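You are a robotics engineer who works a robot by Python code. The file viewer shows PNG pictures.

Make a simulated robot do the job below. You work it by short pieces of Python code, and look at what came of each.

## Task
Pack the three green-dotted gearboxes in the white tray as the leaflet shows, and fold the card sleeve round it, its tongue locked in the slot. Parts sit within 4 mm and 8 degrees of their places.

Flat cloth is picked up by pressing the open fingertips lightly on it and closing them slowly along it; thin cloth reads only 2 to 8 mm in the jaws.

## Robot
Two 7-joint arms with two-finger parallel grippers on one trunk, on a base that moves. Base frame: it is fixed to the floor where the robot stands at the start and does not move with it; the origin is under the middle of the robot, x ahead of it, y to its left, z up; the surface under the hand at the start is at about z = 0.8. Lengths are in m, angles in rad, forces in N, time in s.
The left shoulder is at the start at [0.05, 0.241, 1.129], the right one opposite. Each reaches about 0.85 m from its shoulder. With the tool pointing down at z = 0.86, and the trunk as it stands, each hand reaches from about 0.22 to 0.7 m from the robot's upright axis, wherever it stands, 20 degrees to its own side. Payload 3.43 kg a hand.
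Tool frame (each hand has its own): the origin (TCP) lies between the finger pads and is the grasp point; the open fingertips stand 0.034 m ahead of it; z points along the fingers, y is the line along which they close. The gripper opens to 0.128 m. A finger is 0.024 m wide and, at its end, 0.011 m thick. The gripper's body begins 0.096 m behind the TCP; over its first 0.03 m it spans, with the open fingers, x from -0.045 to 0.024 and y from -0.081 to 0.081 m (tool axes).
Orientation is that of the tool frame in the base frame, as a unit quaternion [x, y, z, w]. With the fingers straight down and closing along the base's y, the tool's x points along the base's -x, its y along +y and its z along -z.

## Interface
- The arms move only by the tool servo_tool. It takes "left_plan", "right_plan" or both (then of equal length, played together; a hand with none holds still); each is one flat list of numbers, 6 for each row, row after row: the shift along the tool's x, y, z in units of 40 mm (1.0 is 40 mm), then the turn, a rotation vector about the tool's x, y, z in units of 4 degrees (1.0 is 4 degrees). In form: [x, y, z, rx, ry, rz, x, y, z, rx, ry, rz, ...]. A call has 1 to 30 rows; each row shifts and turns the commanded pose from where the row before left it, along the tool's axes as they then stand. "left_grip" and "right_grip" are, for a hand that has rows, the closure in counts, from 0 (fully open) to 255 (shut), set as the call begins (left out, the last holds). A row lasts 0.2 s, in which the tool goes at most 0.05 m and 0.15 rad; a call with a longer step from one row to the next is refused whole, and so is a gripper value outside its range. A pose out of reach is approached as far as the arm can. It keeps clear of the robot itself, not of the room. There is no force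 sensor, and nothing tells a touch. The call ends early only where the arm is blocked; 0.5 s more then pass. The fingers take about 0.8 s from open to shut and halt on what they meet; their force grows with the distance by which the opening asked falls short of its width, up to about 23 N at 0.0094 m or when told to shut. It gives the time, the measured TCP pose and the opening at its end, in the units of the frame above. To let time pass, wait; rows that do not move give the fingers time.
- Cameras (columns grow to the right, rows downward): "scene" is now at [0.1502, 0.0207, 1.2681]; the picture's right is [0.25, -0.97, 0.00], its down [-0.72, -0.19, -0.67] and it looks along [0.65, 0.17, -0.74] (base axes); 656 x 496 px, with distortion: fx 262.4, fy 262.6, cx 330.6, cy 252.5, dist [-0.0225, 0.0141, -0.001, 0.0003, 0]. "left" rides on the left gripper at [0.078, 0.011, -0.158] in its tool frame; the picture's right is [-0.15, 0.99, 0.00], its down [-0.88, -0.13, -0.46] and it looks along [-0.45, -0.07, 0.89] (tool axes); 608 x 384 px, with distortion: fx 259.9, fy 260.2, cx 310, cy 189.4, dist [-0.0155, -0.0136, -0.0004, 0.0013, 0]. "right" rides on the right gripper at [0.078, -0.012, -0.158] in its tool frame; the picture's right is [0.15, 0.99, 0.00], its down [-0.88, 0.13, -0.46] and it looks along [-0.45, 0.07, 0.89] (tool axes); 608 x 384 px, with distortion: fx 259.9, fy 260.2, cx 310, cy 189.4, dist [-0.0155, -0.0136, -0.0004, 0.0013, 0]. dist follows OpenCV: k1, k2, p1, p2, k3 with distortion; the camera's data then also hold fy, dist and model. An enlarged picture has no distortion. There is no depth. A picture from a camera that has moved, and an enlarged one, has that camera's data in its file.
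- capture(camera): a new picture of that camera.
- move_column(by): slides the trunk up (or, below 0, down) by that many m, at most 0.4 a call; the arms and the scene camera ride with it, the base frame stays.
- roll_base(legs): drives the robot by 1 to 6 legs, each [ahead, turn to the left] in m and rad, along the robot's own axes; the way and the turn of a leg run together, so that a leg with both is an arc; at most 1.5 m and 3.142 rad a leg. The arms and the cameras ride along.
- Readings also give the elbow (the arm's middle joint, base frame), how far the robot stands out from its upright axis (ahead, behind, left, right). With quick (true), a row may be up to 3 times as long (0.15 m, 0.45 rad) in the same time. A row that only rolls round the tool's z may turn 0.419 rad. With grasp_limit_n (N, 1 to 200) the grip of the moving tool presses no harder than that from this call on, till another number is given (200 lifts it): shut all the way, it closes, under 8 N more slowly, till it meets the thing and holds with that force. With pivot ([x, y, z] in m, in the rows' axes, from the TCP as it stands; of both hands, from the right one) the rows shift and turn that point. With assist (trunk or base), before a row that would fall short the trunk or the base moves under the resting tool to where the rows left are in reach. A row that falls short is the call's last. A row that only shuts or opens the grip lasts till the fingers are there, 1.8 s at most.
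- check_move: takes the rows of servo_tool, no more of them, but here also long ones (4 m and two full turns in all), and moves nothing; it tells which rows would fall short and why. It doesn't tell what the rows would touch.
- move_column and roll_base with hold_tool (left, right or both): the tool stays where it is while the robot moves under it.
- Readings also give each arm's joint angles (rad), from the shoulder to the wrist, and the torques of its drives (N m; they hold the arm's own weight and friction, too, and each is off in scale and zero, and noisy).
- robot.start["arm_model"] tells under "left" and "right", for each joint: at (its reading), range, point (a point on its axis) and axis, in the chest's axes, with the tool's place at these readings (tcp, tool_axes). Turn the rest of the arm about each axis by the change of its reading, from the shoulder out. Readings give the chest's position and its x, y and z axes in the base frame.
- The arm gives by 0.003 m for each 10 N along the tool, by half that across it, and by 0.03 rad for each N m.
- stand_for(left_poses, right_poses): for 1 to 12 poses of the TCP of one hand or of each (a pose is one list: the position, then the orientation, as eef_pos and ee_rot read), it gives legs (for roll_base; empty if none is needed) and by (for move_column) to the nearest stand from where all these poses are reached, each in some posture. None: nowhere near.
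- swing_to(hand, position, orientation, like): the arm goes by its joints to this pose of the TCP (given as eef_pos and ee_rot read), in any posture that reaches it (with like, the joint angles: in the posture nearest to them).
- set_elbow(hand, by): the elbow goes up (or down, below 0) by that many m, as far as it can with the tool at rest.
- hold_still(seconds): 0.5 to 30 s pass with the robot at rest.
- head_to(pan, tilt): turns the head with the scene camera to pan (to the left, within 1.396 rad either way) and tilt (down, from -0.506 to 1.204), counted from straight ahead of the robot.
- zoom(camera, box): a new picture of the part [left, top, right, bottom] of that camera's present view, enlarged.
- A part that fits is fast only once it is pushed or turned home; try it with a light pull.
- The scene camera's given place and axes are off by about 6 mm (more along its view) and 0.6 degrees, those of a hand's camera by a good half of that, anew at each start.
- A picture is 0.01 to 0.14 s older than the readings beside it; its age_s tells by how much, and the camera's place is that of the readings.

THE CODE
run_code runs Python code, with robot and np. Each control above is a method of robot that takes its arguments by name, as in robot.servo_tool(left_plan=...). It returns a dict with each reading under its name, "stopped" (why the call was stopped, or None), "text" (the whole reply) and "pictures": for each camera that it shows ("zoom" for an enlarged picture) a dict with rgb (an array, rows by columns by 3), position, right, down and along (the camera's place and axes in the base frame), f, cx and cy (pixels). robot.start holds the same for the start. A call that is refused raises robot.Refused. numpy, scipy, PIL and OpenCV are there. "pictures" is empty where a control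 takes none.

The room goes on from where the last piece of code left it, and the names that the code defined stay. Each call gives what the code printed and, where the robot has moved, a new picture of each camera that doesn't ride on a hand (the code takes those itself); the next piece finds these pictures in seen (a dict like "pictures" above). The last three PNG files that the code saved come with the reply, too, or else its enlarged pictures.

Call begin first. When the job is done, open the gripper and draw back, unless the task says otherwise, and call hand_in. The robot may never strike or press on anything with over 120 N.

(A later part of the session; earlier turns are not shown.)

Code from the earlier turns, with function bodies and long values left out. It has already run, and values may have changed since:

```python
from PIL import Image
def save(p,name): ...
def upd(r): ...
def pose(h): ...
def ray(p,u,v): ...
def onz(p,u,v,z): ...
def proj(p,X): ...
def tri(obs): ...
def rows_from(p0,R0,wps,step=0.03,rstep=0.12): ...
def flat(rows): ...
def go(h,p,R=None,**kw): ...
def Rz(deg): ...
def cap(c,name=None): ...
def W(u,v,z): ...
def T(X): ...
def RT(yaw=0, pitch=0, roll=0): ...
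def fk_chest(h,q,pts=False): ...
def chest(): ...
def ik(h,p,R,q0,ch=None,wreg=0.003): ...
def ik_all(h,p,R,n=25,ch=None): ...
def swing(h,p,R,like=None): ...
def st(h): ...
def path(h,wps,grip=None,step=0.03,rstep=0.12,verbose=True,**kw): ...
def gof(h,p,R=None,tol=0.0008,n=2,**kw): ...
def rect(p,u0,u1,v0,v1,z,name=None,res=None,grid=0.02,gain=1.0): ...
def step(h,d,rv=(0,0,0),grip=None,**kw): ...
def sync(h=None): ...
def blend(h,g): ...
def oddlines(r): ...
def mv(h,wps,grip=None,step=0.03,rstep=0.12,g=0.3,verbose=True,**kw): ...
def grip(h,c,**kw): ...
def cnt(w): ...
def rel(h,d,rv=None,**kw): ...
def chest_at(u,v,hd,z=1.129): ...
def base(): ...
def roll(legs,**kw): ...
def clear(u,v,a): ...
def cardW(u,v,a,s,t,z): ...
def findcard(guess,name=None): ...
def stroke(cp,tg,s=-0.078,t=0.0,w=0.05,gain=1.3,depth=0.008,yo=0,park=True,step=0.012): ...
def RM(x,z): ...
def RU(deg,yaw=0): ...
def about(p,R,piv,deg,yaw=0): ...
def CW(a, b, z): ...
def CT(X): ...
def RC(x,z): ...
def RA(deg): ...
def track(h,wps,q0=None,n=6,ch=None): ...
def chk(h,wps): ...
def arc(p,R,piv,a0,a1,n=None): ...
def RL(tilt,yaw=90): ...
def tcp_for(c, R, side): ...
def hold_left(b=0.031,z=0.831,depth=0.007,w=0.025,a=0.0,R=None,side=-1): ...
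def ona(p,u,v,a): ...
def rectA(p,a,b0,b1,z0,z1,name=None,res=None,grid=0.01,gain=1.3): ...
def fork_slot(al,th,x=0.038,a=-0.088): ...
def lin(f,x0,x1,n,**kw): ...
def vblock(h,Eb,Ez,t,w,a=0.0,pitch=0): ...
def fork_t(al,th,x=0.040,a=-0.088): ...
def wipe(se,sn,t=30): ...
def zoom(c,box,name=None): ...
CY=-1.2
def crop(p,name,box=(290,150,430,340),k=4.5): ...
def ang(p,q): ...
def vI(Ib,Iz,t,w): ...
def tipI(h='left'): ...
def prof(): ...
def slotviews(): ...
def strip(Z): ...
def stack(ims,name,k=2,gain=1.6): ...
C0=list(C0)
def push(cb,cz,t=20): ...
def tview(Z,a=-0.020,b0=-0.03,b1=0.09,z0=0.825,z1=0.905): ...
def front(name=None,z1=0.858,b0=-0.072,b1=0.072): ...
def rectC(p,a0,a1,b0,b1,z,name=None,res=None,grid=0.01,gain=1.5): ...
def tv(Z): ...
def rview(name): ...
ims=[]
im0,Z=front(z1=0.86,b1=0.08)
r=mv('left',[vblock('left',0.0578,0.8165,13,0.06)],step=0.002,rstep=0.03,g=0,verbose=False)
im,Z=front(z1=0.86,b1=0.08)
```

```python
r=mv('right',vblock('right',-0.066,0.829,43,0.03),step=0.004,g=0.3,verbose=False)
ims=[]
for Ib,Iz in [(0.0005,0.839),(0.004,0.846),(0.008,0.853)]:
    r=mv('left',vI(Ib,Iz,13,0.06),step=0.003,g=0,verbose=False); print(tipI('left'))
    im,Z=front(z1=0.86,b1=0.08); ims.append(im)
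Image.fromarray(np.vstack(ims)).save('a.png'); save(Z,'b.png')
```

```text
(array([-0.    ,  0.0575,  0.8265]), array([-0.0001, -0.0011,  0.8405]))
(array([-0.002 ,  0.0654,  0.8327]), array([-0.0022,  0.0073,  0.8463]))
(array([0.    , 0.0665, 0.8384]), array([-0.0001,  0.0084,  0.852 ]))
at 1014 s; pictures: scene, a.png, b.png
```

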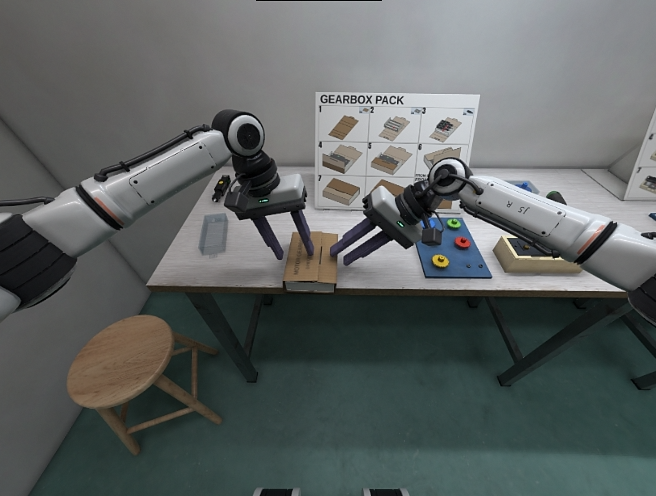

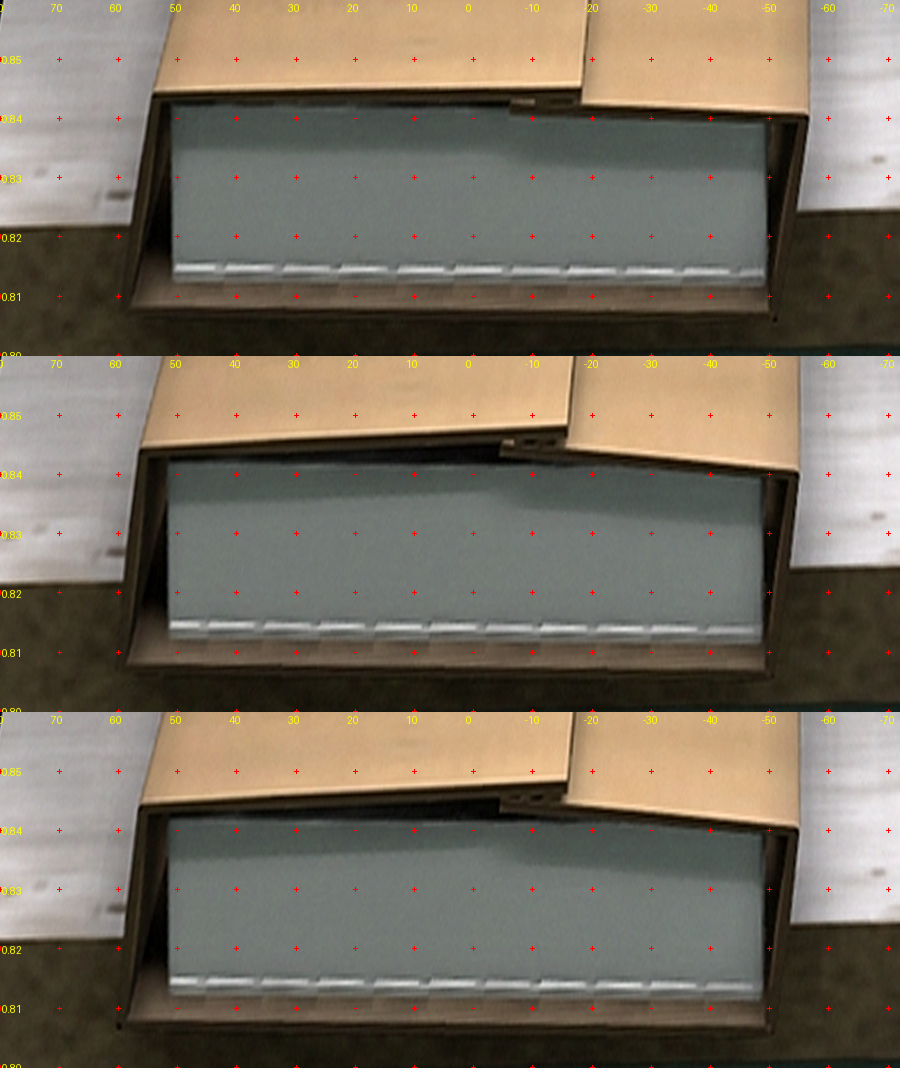

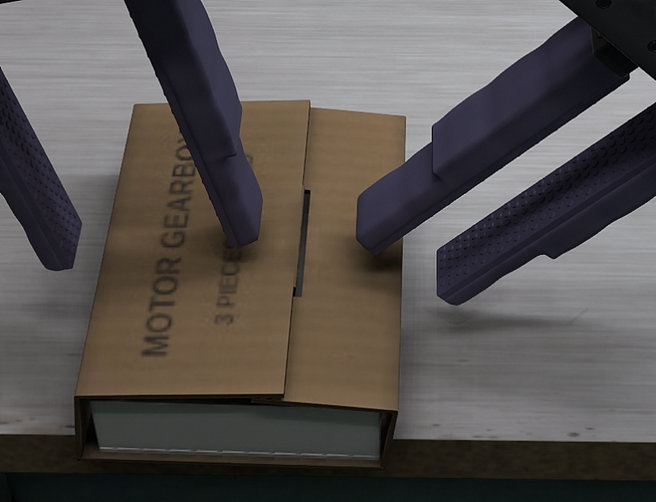

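```python
r=mv('left',[vblock('left',0.074,0.828,25,0.072),vblock('left',0.068,0.812,33,0.072)],grip=cnt(0.072),step=0.004,rstep=0.06,verbose=False)
r=mv('left',[vblock('left',0.0612,0.8095,33,0.072)],step=0.003,verbose=False); print(tipI('left'))
ims=[]
for Eb in [-0.0515,-0.0485,-0.046]:
    r=mv('right',vblock('right',Eb,0.8295,43,0.03),step=0.003,g=0,verbose=False); print(Eb,tipI('right')[1],tipI('left')[0])
    im,Z=front(z1=0.86,b1=0.08); ims.append(im)
Image.fromarray(np.vstack(ims)).save('a.png'); save(Z,'b.png')
```

```text
(array([-0.0008,  0.0626,  0.8097]), array([-0.001 ,  0.0025,  0.8489]))
-0.0515 [ 0.0009 -0.0513  0.8281] [-0.0007  0.0632  0.8098]
-0.0485 [ 0.0026 -0.0497  0.8286] [-0.0012  0.062   0.8095]
-0.046 [ 0.0011 -0.0475  0.8289] [-0.0013  0.0622  0.8095]
at 1020 s; pictures: scene, a.png, b.png
```

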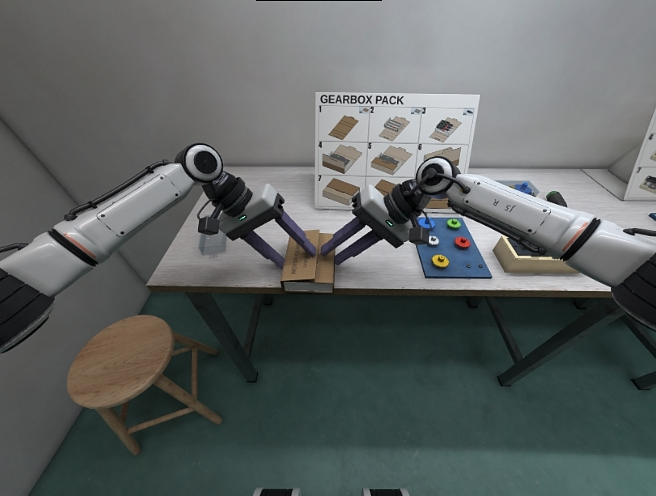

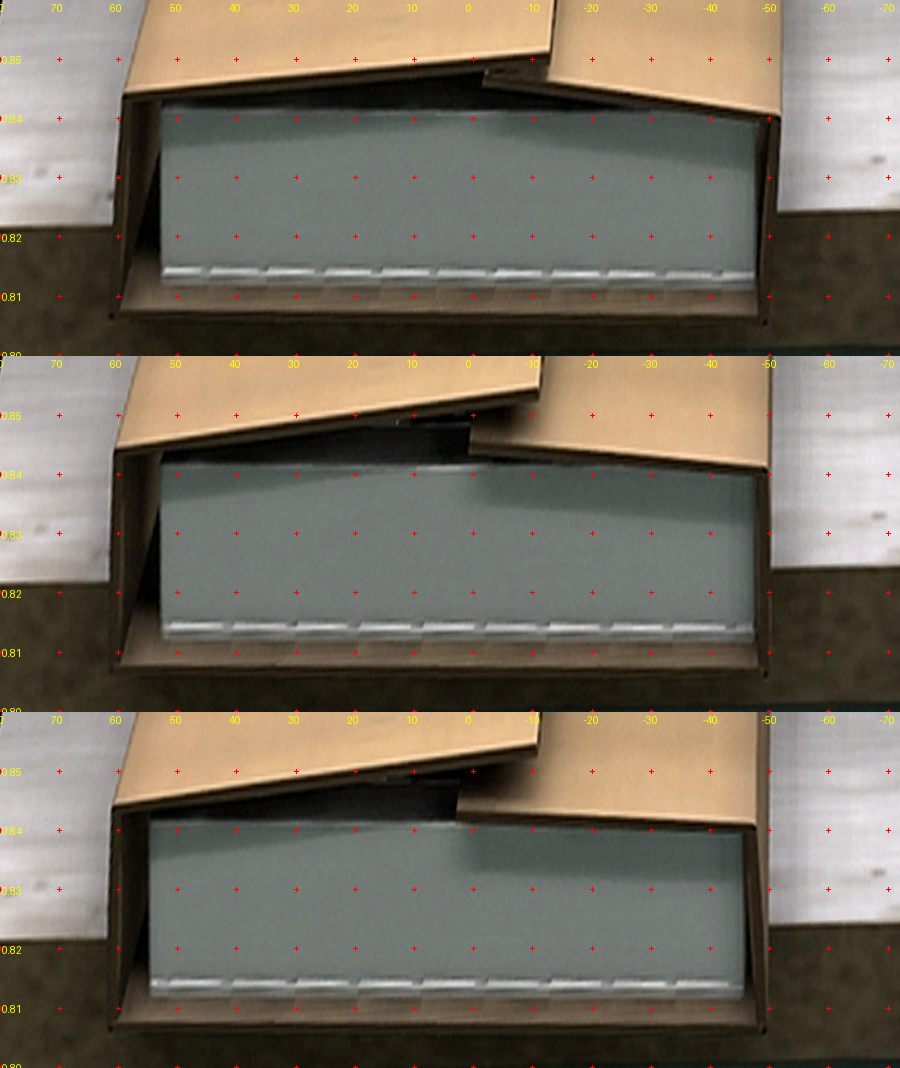

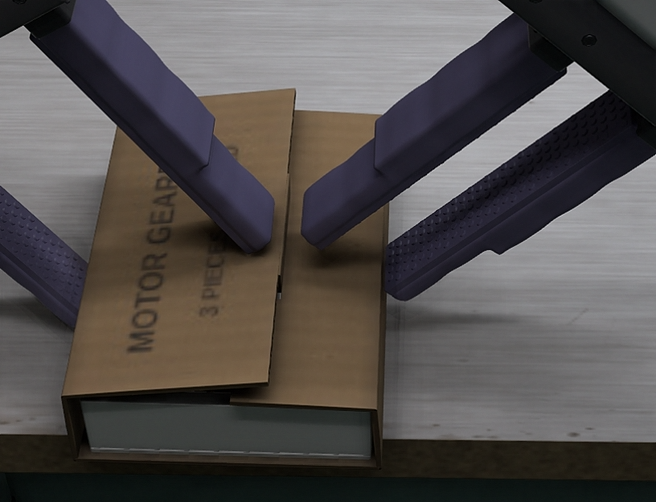

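```python
ims=[]
r=mv('right',vblock('right',-0.0447,0.8295,43,0.03),step=0.003,g=0,verbose=False); print(tipI('right')[1],tipI('left')[0])
im,Z=front(z1=0.86,b1=0.08); ims.append(im)
r=mv('right',vblock('right',-0.0495,0.8295,43,0.03),step=0.002,g=0,verbose=False); print(tipI('right')[1],tipI('left')[0])
im,Z=front(z1=0.86,b1=0.08); ims.append(im)
r=mv('left',[vI(0.0005,0.845,29,0.072),vI(0.0005,0.8405,24,0.072)],step=0.002,rstep=0.03,g=0,verbose=False); print(tipI('left'))
im,Z=front(z1=0.86,b1=0.08); ims.append(im)
Image.fromarray(np.vstack(ims)).save('a.png'); save(Z,'b.png')
```

```text
[ 0.0018 -0.0463  0.8296] [-0.0012  0.0629  0.8094]
[-0.0012 -0.0493  0.8282] [-0.0015  0.062   0.8093]
(array([0.0005, 0.0649, 0.8126]), array([ 0.0006, -0.0012,  0.8421]))
at 1023 s; pictures: scene, a.png, b.png
```

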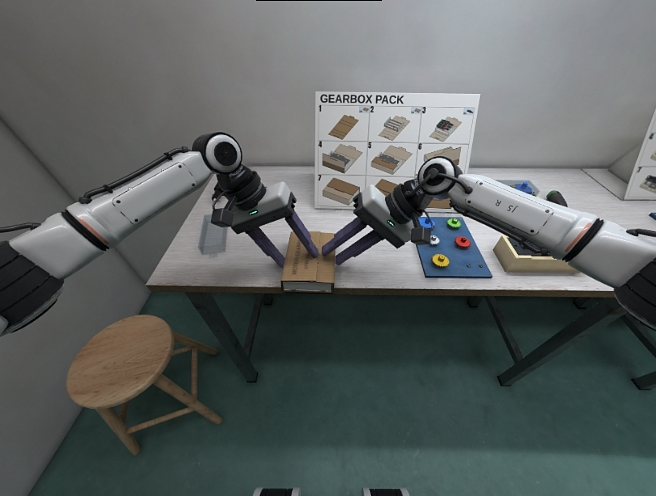

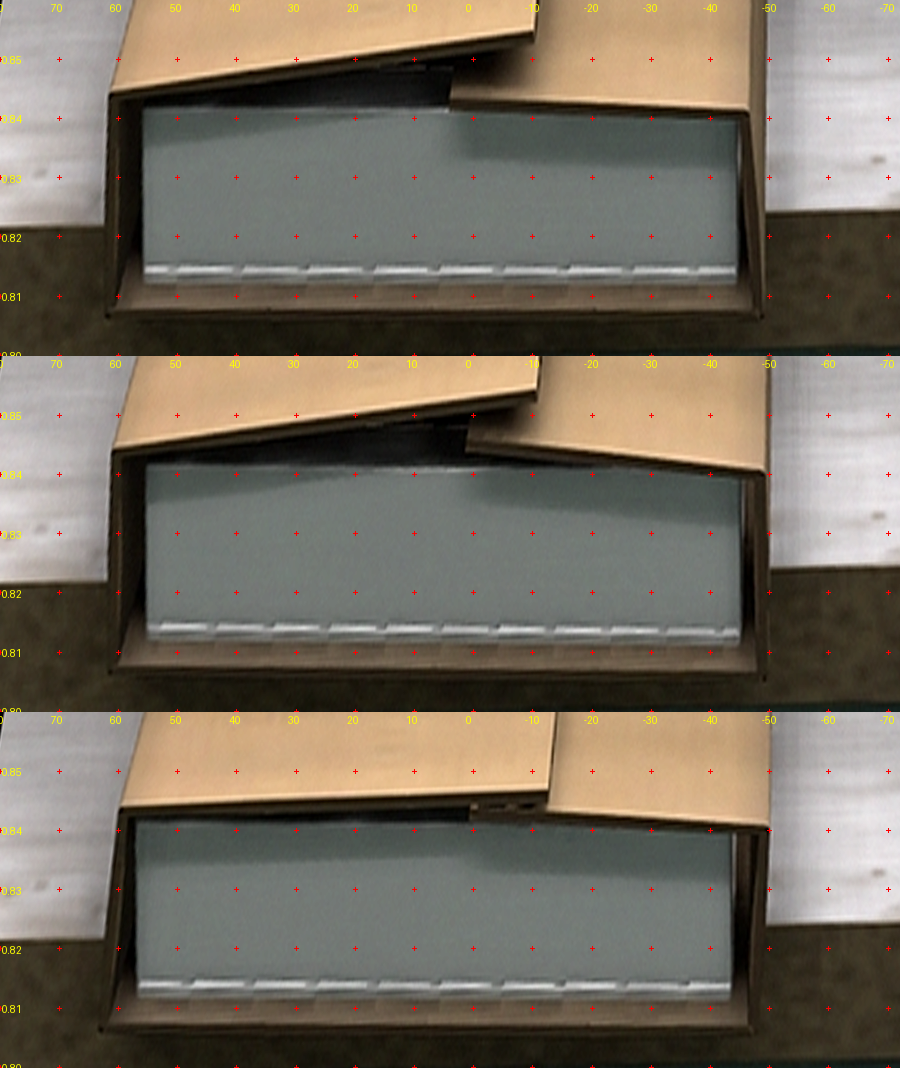

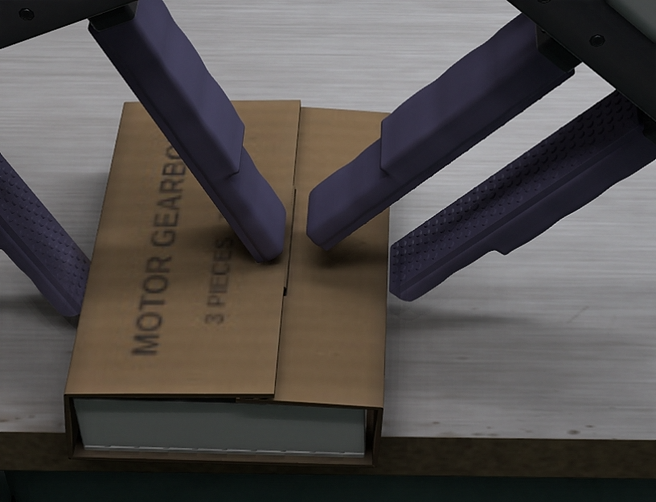

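```python
ims=[]
r=mv('left',[vI(0.001,0.8385,19,0.072),vI(0.001,0.831,15,0.072)],step=0.002,rstep=0.03,g=0,verbose=False); print(tipI('left'),r['left_joint torques'])
upd(robot.hold_still(seconds=2))
im,Z=front(z1=0.86,b1=0.08); ims.append(im)
for Iz in [0.841,0.847]:
    r=mv('left',[vI(0.002,Iz,15,0.072)],step=0.002,rstep=0.03,g=0,verbose=False); print(tipI('left'))
    im,Z=front(z1=0.86,b1=0.08); ims.append(im)
Image.fromarray(np.vstack(ims)).save('a.png'); save(Z,'b.png')
```

```text
(array([0.0009, 0.0686, 0.8175]), array([ 0.0006, -0.0011,  0.8376])) [10.92, 0.28, 1.9, 0.43, -0.93, -0.34, 0.07]
(array([0.0007, 0.0725, 0.8219]), array([0.0004, 0.0029, 0.8409]))
(array([-0.001 ,  0.0719,  0.829 ]), array([-0.0012,  0.0021,  0.8478]))
at 1029 s; pictures: scene, a.png, b.png
```

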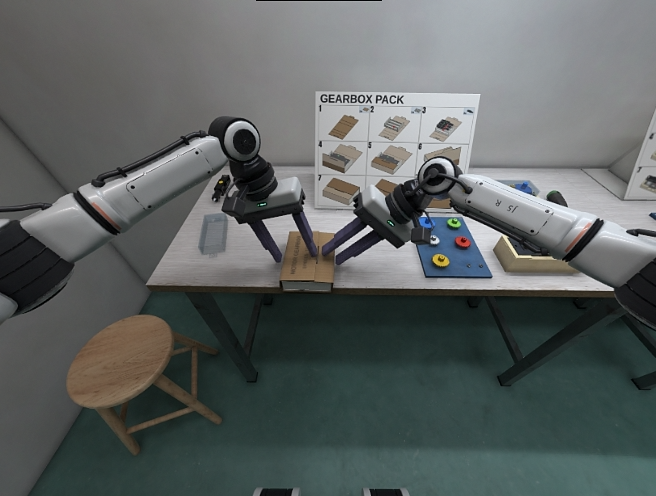

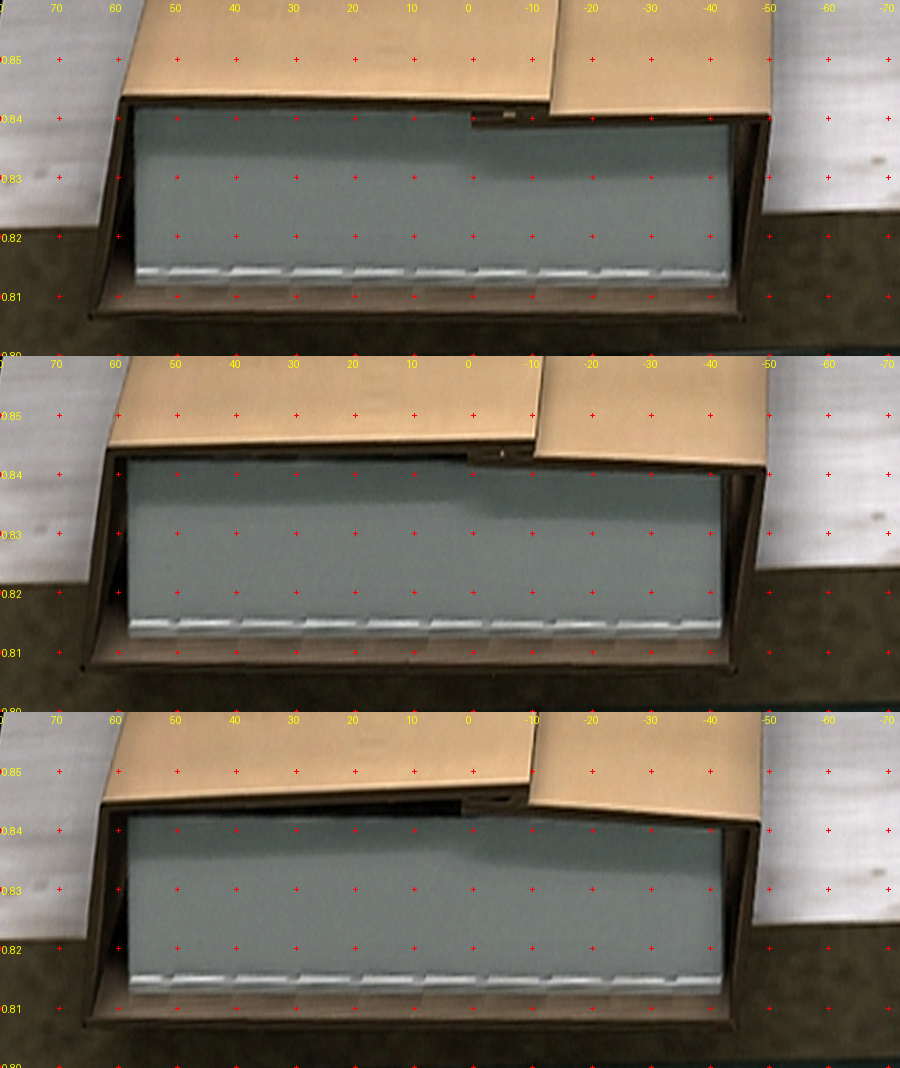

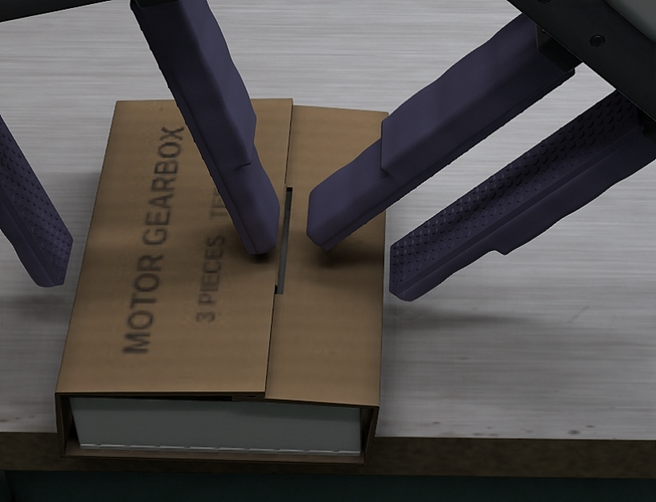

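```python
C0[1]+=0.0107
r=mv('left',[vblock('left',0.066,0.826,22,0.062)],grip=cnt(0.062),step=0.002,rstep=0.04,verbose=False)
r=mv('left',[vblock('left',0.060,0.815,29.5,0.062)],step=0.003,rstep=0.04,verbose=False)
r=mv('left',[vblock('left',0.0555,0.8095,29.5,0.062)],step=0.002,g=0,verbose=False); print(tipI('left'))
ims=[]
for Eb in [-0.057,-0.054,-0.0515]:
    r=mv('right',vblock('right',Eb,0.8295,43,0.03),step=0.002,g=0,verbose=False); print(Eb,tipI('right')[1],tipI('left'))
    im,Z=front(z1=0.86); ims.append(im)
Image.fromarray(np.vstack(ims)).save('a.png'); save(Z,'b.png')
```

```text
(array([-0.0005,  0.0556,  0.8105]), array([-0.0006,  0.0017,  0.8411]))
-0.057 [-0.0006 -0.0581  0.8284] (array([-0.0006,  0.0555,  0.8102]), array([-0.0008,  0.0015,  0.8407]))
-0.054 [ 0.0007 -0.0563  0.8283] (array([-0.0006,  0.0561,  0.8102]), array([-0.0006,  0.002 ,  0.8408]))
-0.0515 [ 0.0003 -0.0557  0.8271] (array([-0.0003,  0.0574,  0.81  ]), array([-0.0003,  0.0034,  0.8406]))
at 1035 s; pictures: scene, a.png, b.png
```

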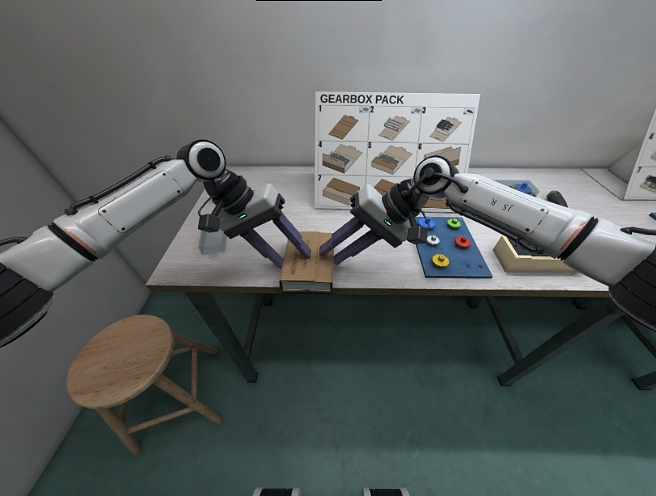

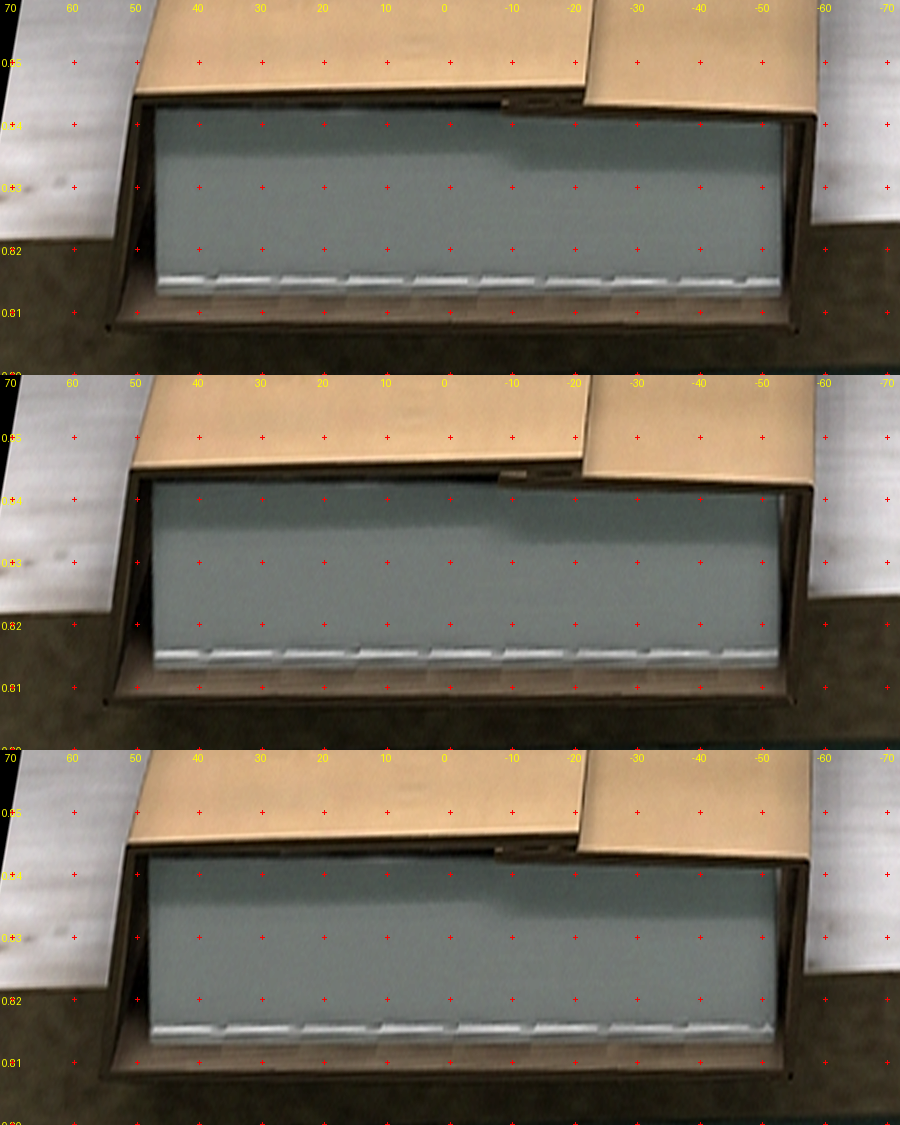

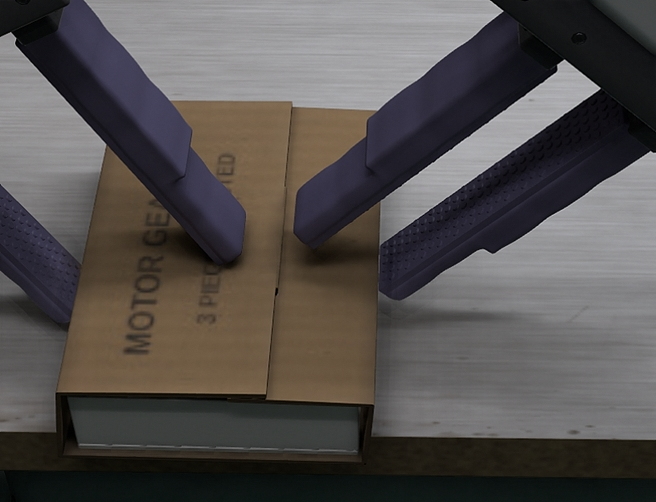

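```python
ims=[]
for El,Eb in [(0.0535,-0.0495),(0.0525,-0.0475),(0.0515,-0.0455)]:
    r=mv('left',[vblock('left',El,0.8098,29.5,0.062)],step=0.002,g=0,verbose=False)
    r=mv('right',vblock('right',Eb,0.8305,43,0.03),step=0.002,g=0,verbose=False); print(Eb,tipI('right')[1],tipI('left'),r['right_joint torques'])
    im,Z=front(z1=0.86); ims.append(im)
Image.fromarray(np.vstack(ims)).save('a.png'); save(Z,'b.png')
```

```text
-0.0495 [ 0.0022 -0.0554  0.8283] (array([-0.0005,  0.0579,  0.81  ]), array([-0.0003,  0.0031,  0.8407])) [16.46, -3.47, 7.23, 1.91, 1.51, -1.77, 0.03]
-0.0475 [ 0.0022 -0.0553  0.8284] (array([-0.0005,  0.0581,  0.81  ]), array([-0.0004,  0.0032,  0.8407])) [16.5, -3.48, 8.02, 3.42, 2.0, -1.79, 0.05]
-0.0455 [ 0.0006 -0.0545  0.8284] (array([-0.0005,  0.0586,  0.8101]), array([-0.0004,  0.0036,  0.8407])) [15.86, -5.03, 7.75, 3.85, 2.3, -2.21, 0.14]
at 1038 s; pictures: scene, a.png, b.png
```

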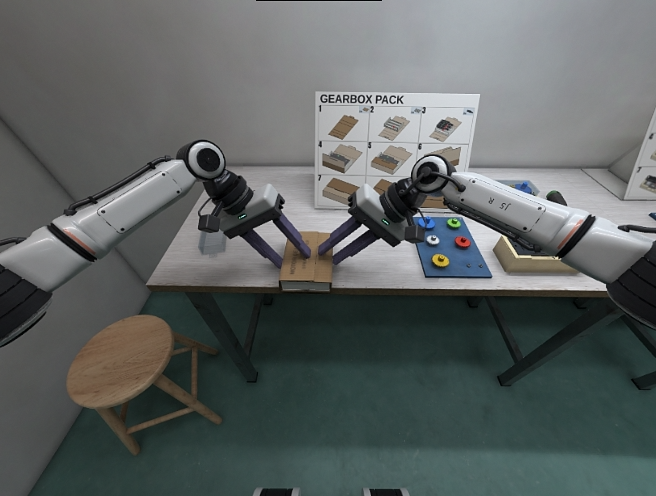

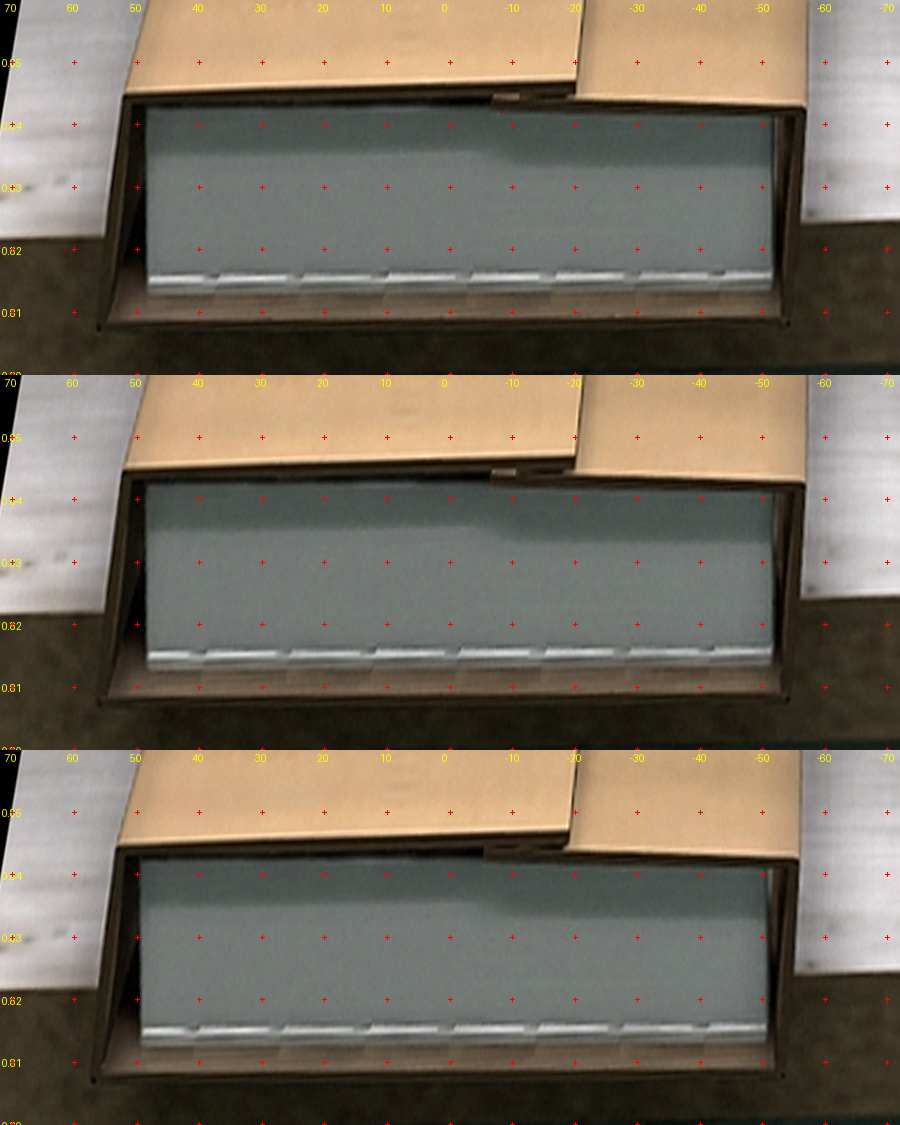

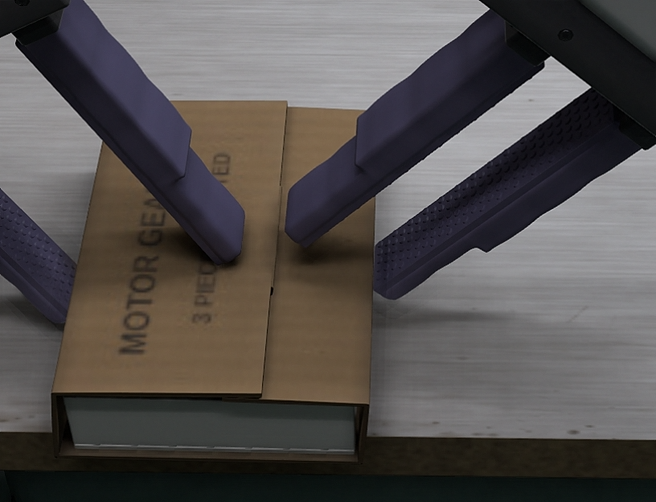

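```python
ims=[]
r=mv('right',vblock('right',-0.051,0.8295,43,0.03),step=0.002,g=0,verbose=False)
r=mv('left',[vblock('left',0.0555,0.8098,29.5,0.062)],step=0.002,g=0,verbose=False); print(tipI('right')[1],tipI('left'))
im,Z=front(z1=0.86); ims.append(im)
for t in [33,37]:
    r=mv('left',[vblock('left',0.0555,0.8105,t,0.062)],step=0.002,rstep=0.03,g=0,verbose=False); print(tipI('right')[1],tipI('left'))
    im,Z=front(z1=0.86); ims.append(im)
Image.fromarray(np.vstack(ims)).save('a.png'); save(Z,'b.png')
```

```text
[ 0.001  -0.0543  0.8284] (array([-0.0005,  0.058 ,  0.8101]), array([-0.0005,  0.0029,  0.841 ]))
[-0.0004 -0.0541  0.8281] (array([-0.0005,  0.0579,  0.8089]), array([-0.0004,  0.0044,  0.8428]))
[ 0.0002 -0.0534  0.8288] (array([0.0002, 0.0576, 0.8096]), array([0.0004, 0.0073, 0.8471]))
at 1041 s; pictures: scene, a.png, b.png
```

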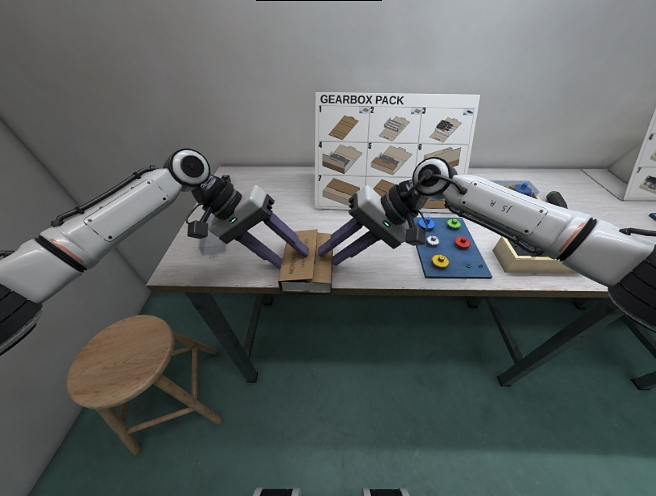

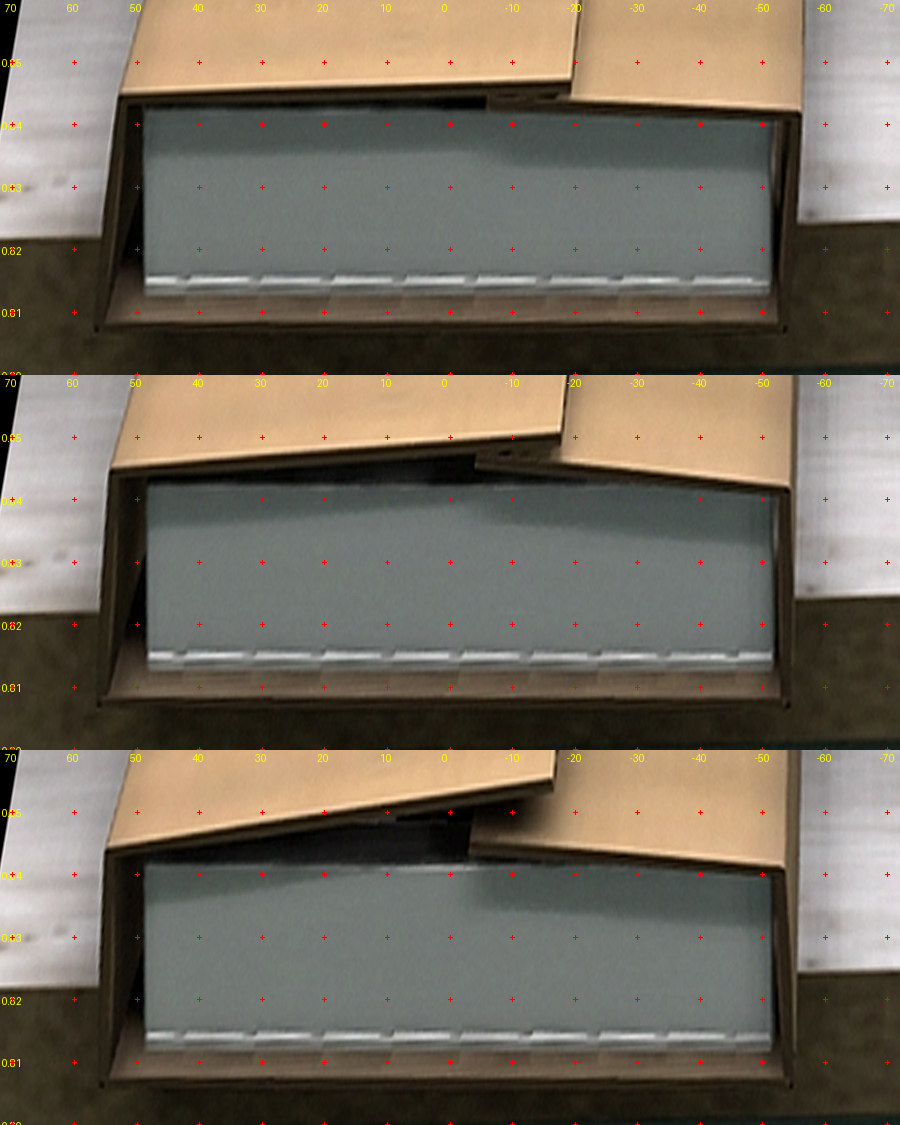

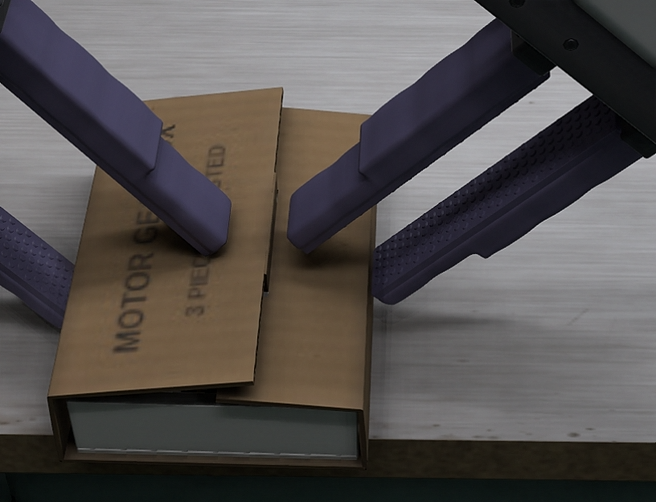

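```python
ims=[]
r=mv('right',vblock('right',-0.0493,0.8295,43,0.03),step=0.002,g=0,verbose=False); print(tipI('right')[1],tipI('left'))
im,Z=front(z1=0.86); ims.append(im)
r=mv('right',vblock('right',-0.0525,0.8295,43,0.03),step=0.002,g=0,verbose=False)
r=mv('left',[vblock('left',0.0555,0.8105,33,0.058)],grip=cnt(0.058),step=0.0007,rstep=0.02,g=0,verbose=False); print(tipI('right')[1],tipI('left'))
im,Z=front(z1=0.86); ims.append(im)
r=mv('left',[vblock('left',0.0555,0.8095,29,0.055)],grip=cnt(0.055),step=0.0007,rstep=0.02,g=0,verbose=False); print(tipI('right')[1],tipI('left'))
im,Z=front(z1=0.86); ims.append(im)
Image.fromarray(np.vstack(ims)).save('a.png'); save(Z,'b.png')
```

```text
[-0.001  -0.0522  0.8277] (array([0.0002, 0.058 , 0.8097]), array([0.0003, 0.0079, 0.8469]))
[ 0.0006 -0.054   0.8275] (array([-0.0011,  0.0555,  0.8102]), array([-0.0009,  0.0063,  0.8426]))
[ 0.     -0.0526  0.8281] (array([0.0007, 0.0577, 0.8107]), array([0.0004, 0.0069, 0.8389]))
at 1046 s; pictures: scene, a.png, b.png
```

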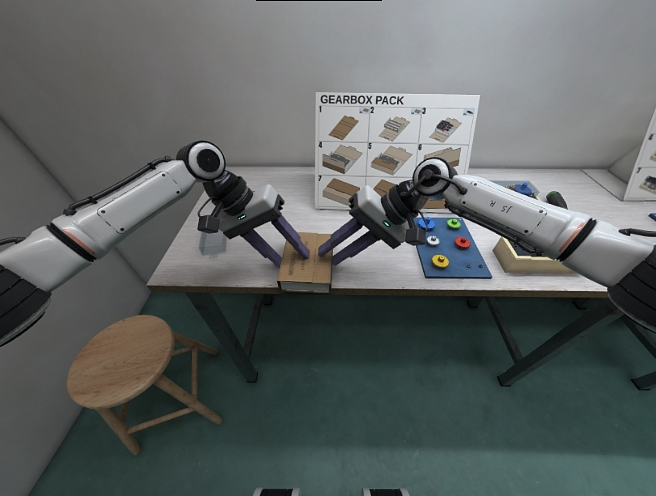

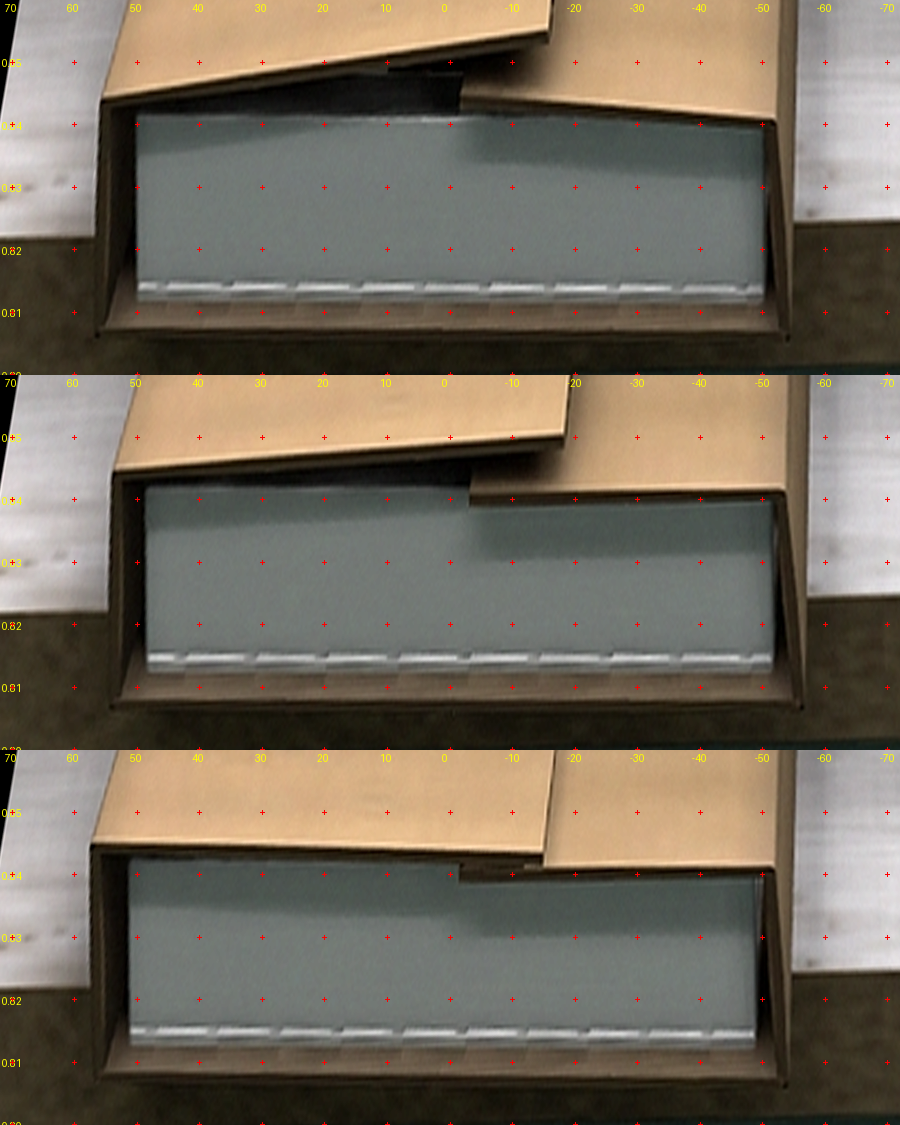

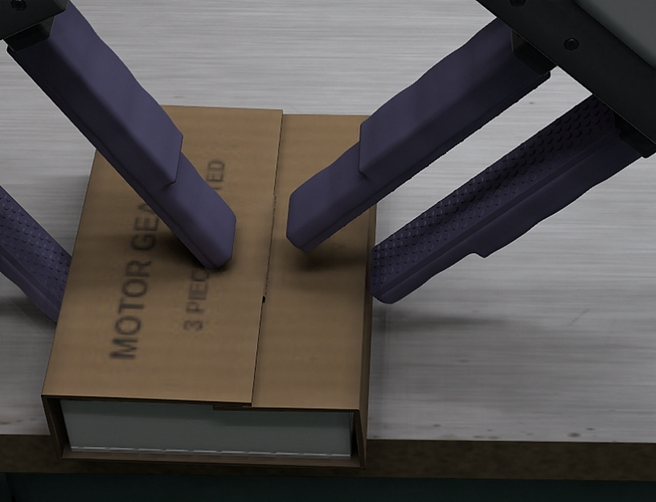

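```python
ims=[]
r=mv('left',[vblock('left',0.0565,0.8072,29,0.055)],step=0.001,g=0,verbose=False); print(tipI('left'),r['left_joint torques'])
upd(robot.hold_still(seconds=3))
r=mv('right',[vblock('right',-0.056,0.8295,43,0.03),vblock('right',-0.068,0.8305,43,0.03)],step=0.003,g=0.3,verbose=False)
im,Z=front(z1=0.856); ims.append(im)
r=mv('left',[vI(0.0085,0.836,18,0.056)],step=0.001,rstep=0.025,g=0,verbose=False); print(tipI('left'),r['left_joint torques'])
im,Z=front(z1=0.856); ims.append(im)
r=mv('left',[vI(0.008,0.8405,18,0.056)],step=0.001,g=0,verbose=False); print(tipI('left'))
r=mv('left',[vI(0.008,0.849,18,0.056)],step=0.001,g=0,verbose=False); print(tipI('left'))
im,Z=front(z1=0.856); ims.append(im)
Image.fromarray(np.vstack(ims)).save('a.png'); save(Z,'b.png')
```

```text
(array([0.0008, 0.0575, 0.8107]), array([0.0005, 0.007 , 0.8386])) [12.75, -0.23, 3.98, 1.79, 0.11, 0.42, 0.05]
(array([-0.0003,  0.0584,  0.8203]), array([-0.0002,  0.0057,  0.8383])) [14.31, 1.71, 4.1, 0.54, -0.91, -0.09, 0.11]
(array([-0.0024,  0.0597,  0.8248]), array([-0.0023,  0.0075,  0.842 ]))
(array([-0.0001,  0.0595,  0.8304]), array([-0.0001,  0.0073,  0.8476]))
at 1058 s; pictures: scene, a.png, b.png
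```

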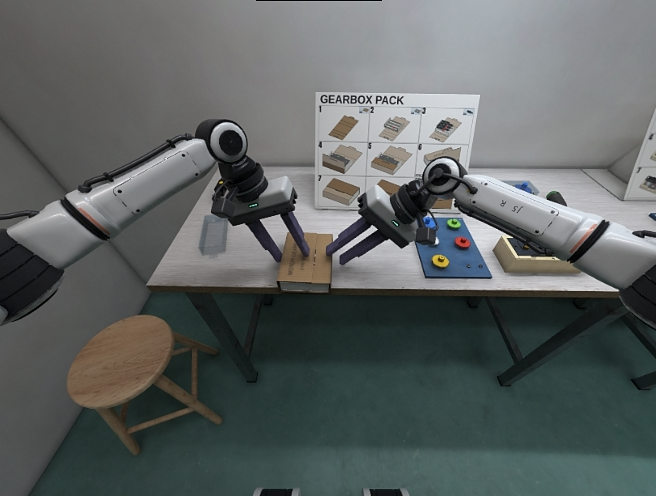

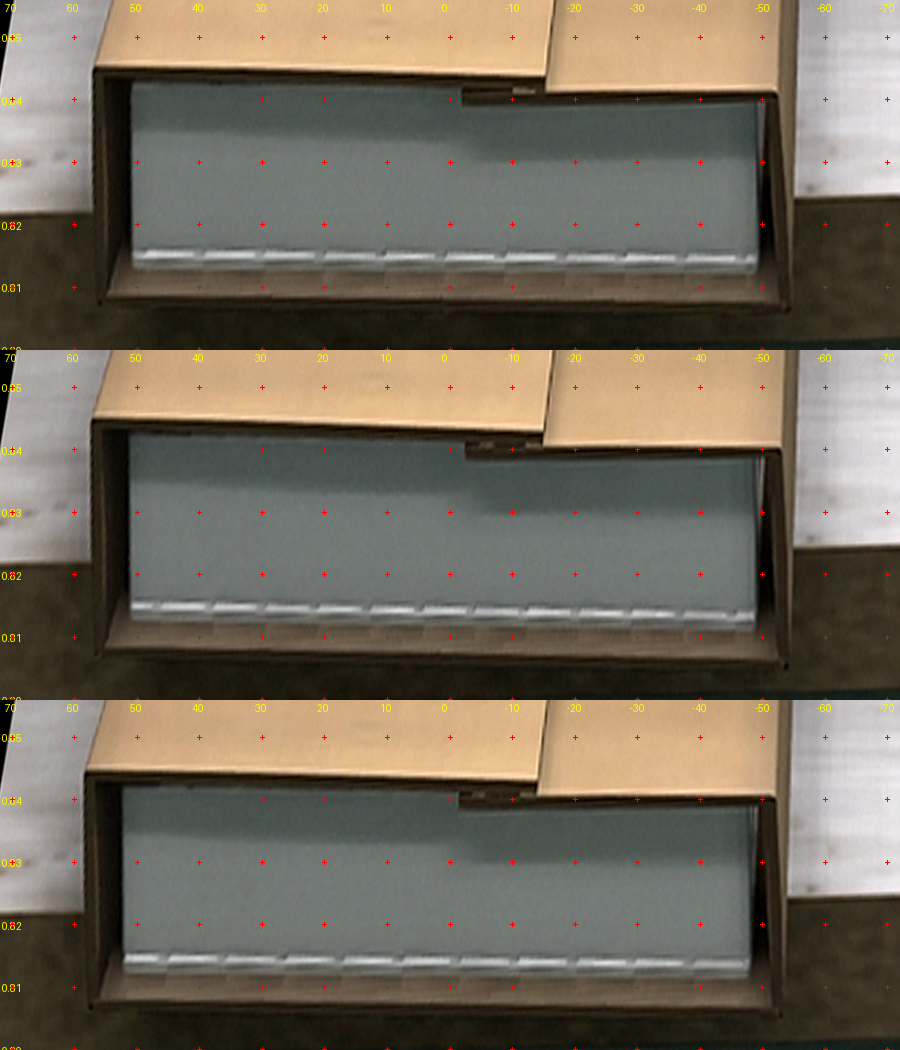

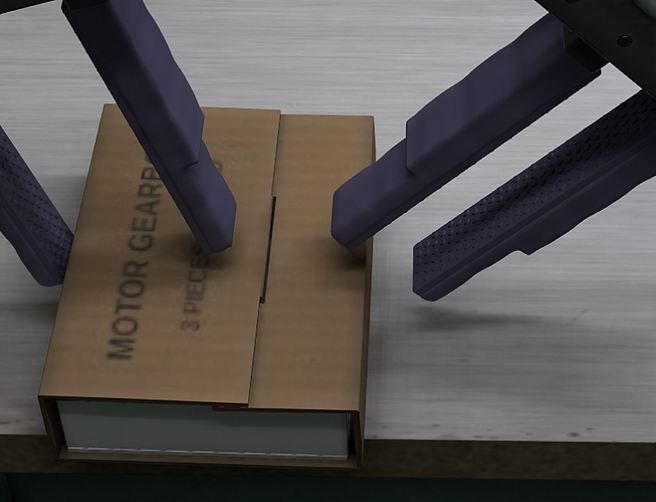

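```python
ims=[]
r=mv('left',[vI(0.016,0.852,18,0.056),vI(0.03,0.885,18,0.056)],step=0.006,verbose=False)
r=mv('right',[vblock('right',-0.09,0.865,43,0.03)],step=0.01,verbose=False)
im,Z=front(z1=0.856); ims.append(im)
upd(robot.hold_still(seconds=30)); upd(robot.hold_still(seconds=30))
im,Z=front(z1=0.856); ims.append(im)
Image.fromarray(np.vstack(ims)).save('a.png'); save(Z,'b.png')
```

```text
at 1121 s; pictures: scene, a.png, b.png
```

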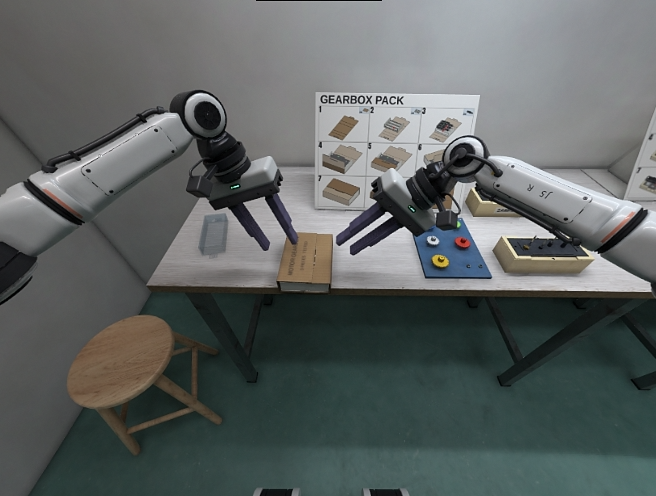

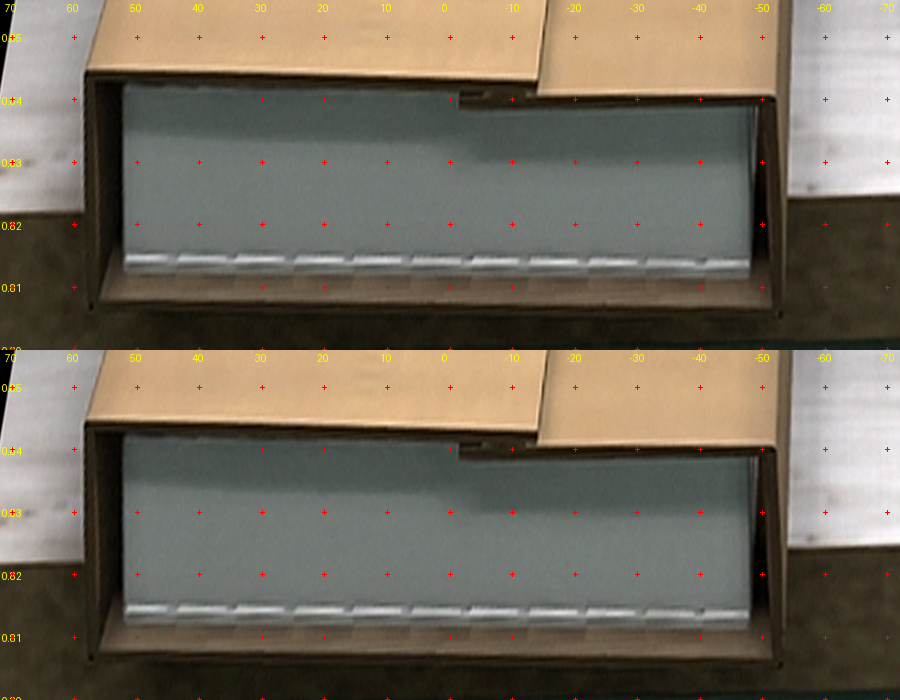

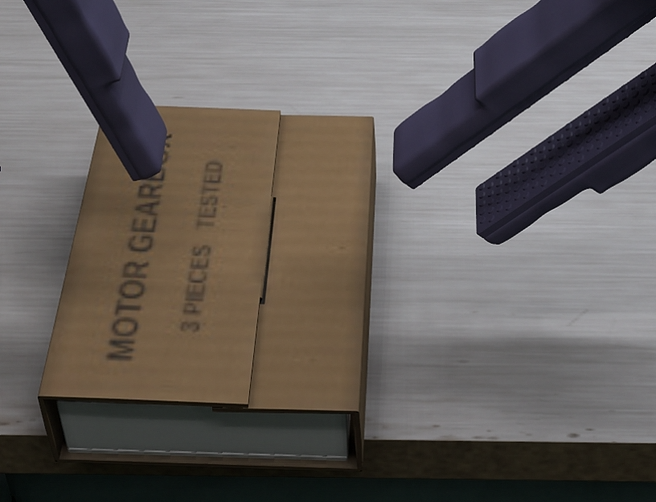

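```python
r=mv('right',[vblock('right',-0.17,0.90,35,0.03)],step=0.02)
Rv=RT(CY,0)
r=mv('left',[(CW(-0.03,0.04,0.93),RA(-10)*Rv),(CW(-0.096,0.002,0.90),Rv)],grip=cnt(0.102),step=0.015)
r=mv('left',(CW(-0.096,0.002,0.875),Rv),step=0.008)
print(tipI('left'))
pl=robot.capture(camera='left')['pictures']['left']; save(pl,'a.png')
Z=zoom('scene',[250,215,370,315],'b.png')
```

```text
right T [ 0.4053 -0.1407  0.9364] err [ 0.5  0.5 -0.1] rot [ 0.11 -0.3  -0.02] w 0.0298 t 1122.4
left T [0.3112 0.0387 0.8999] err [-1.3 -1.3 -0.1] rot [-0.27 -0.18  0.12] w 0.1022 t 1124.7
left T [0.3121 0.0384 0.8768] err [-0.5 -1.6  1.8] rot [ 0.2  -0.16  0.  ] w 0.1022 t 1125.8
(array([-0.0964,  0.0516,  0.843 ]), array([-0.0964, -0.0506,  0.8426]))
at 1126 s; pictures: scene, a.png, b.png
```

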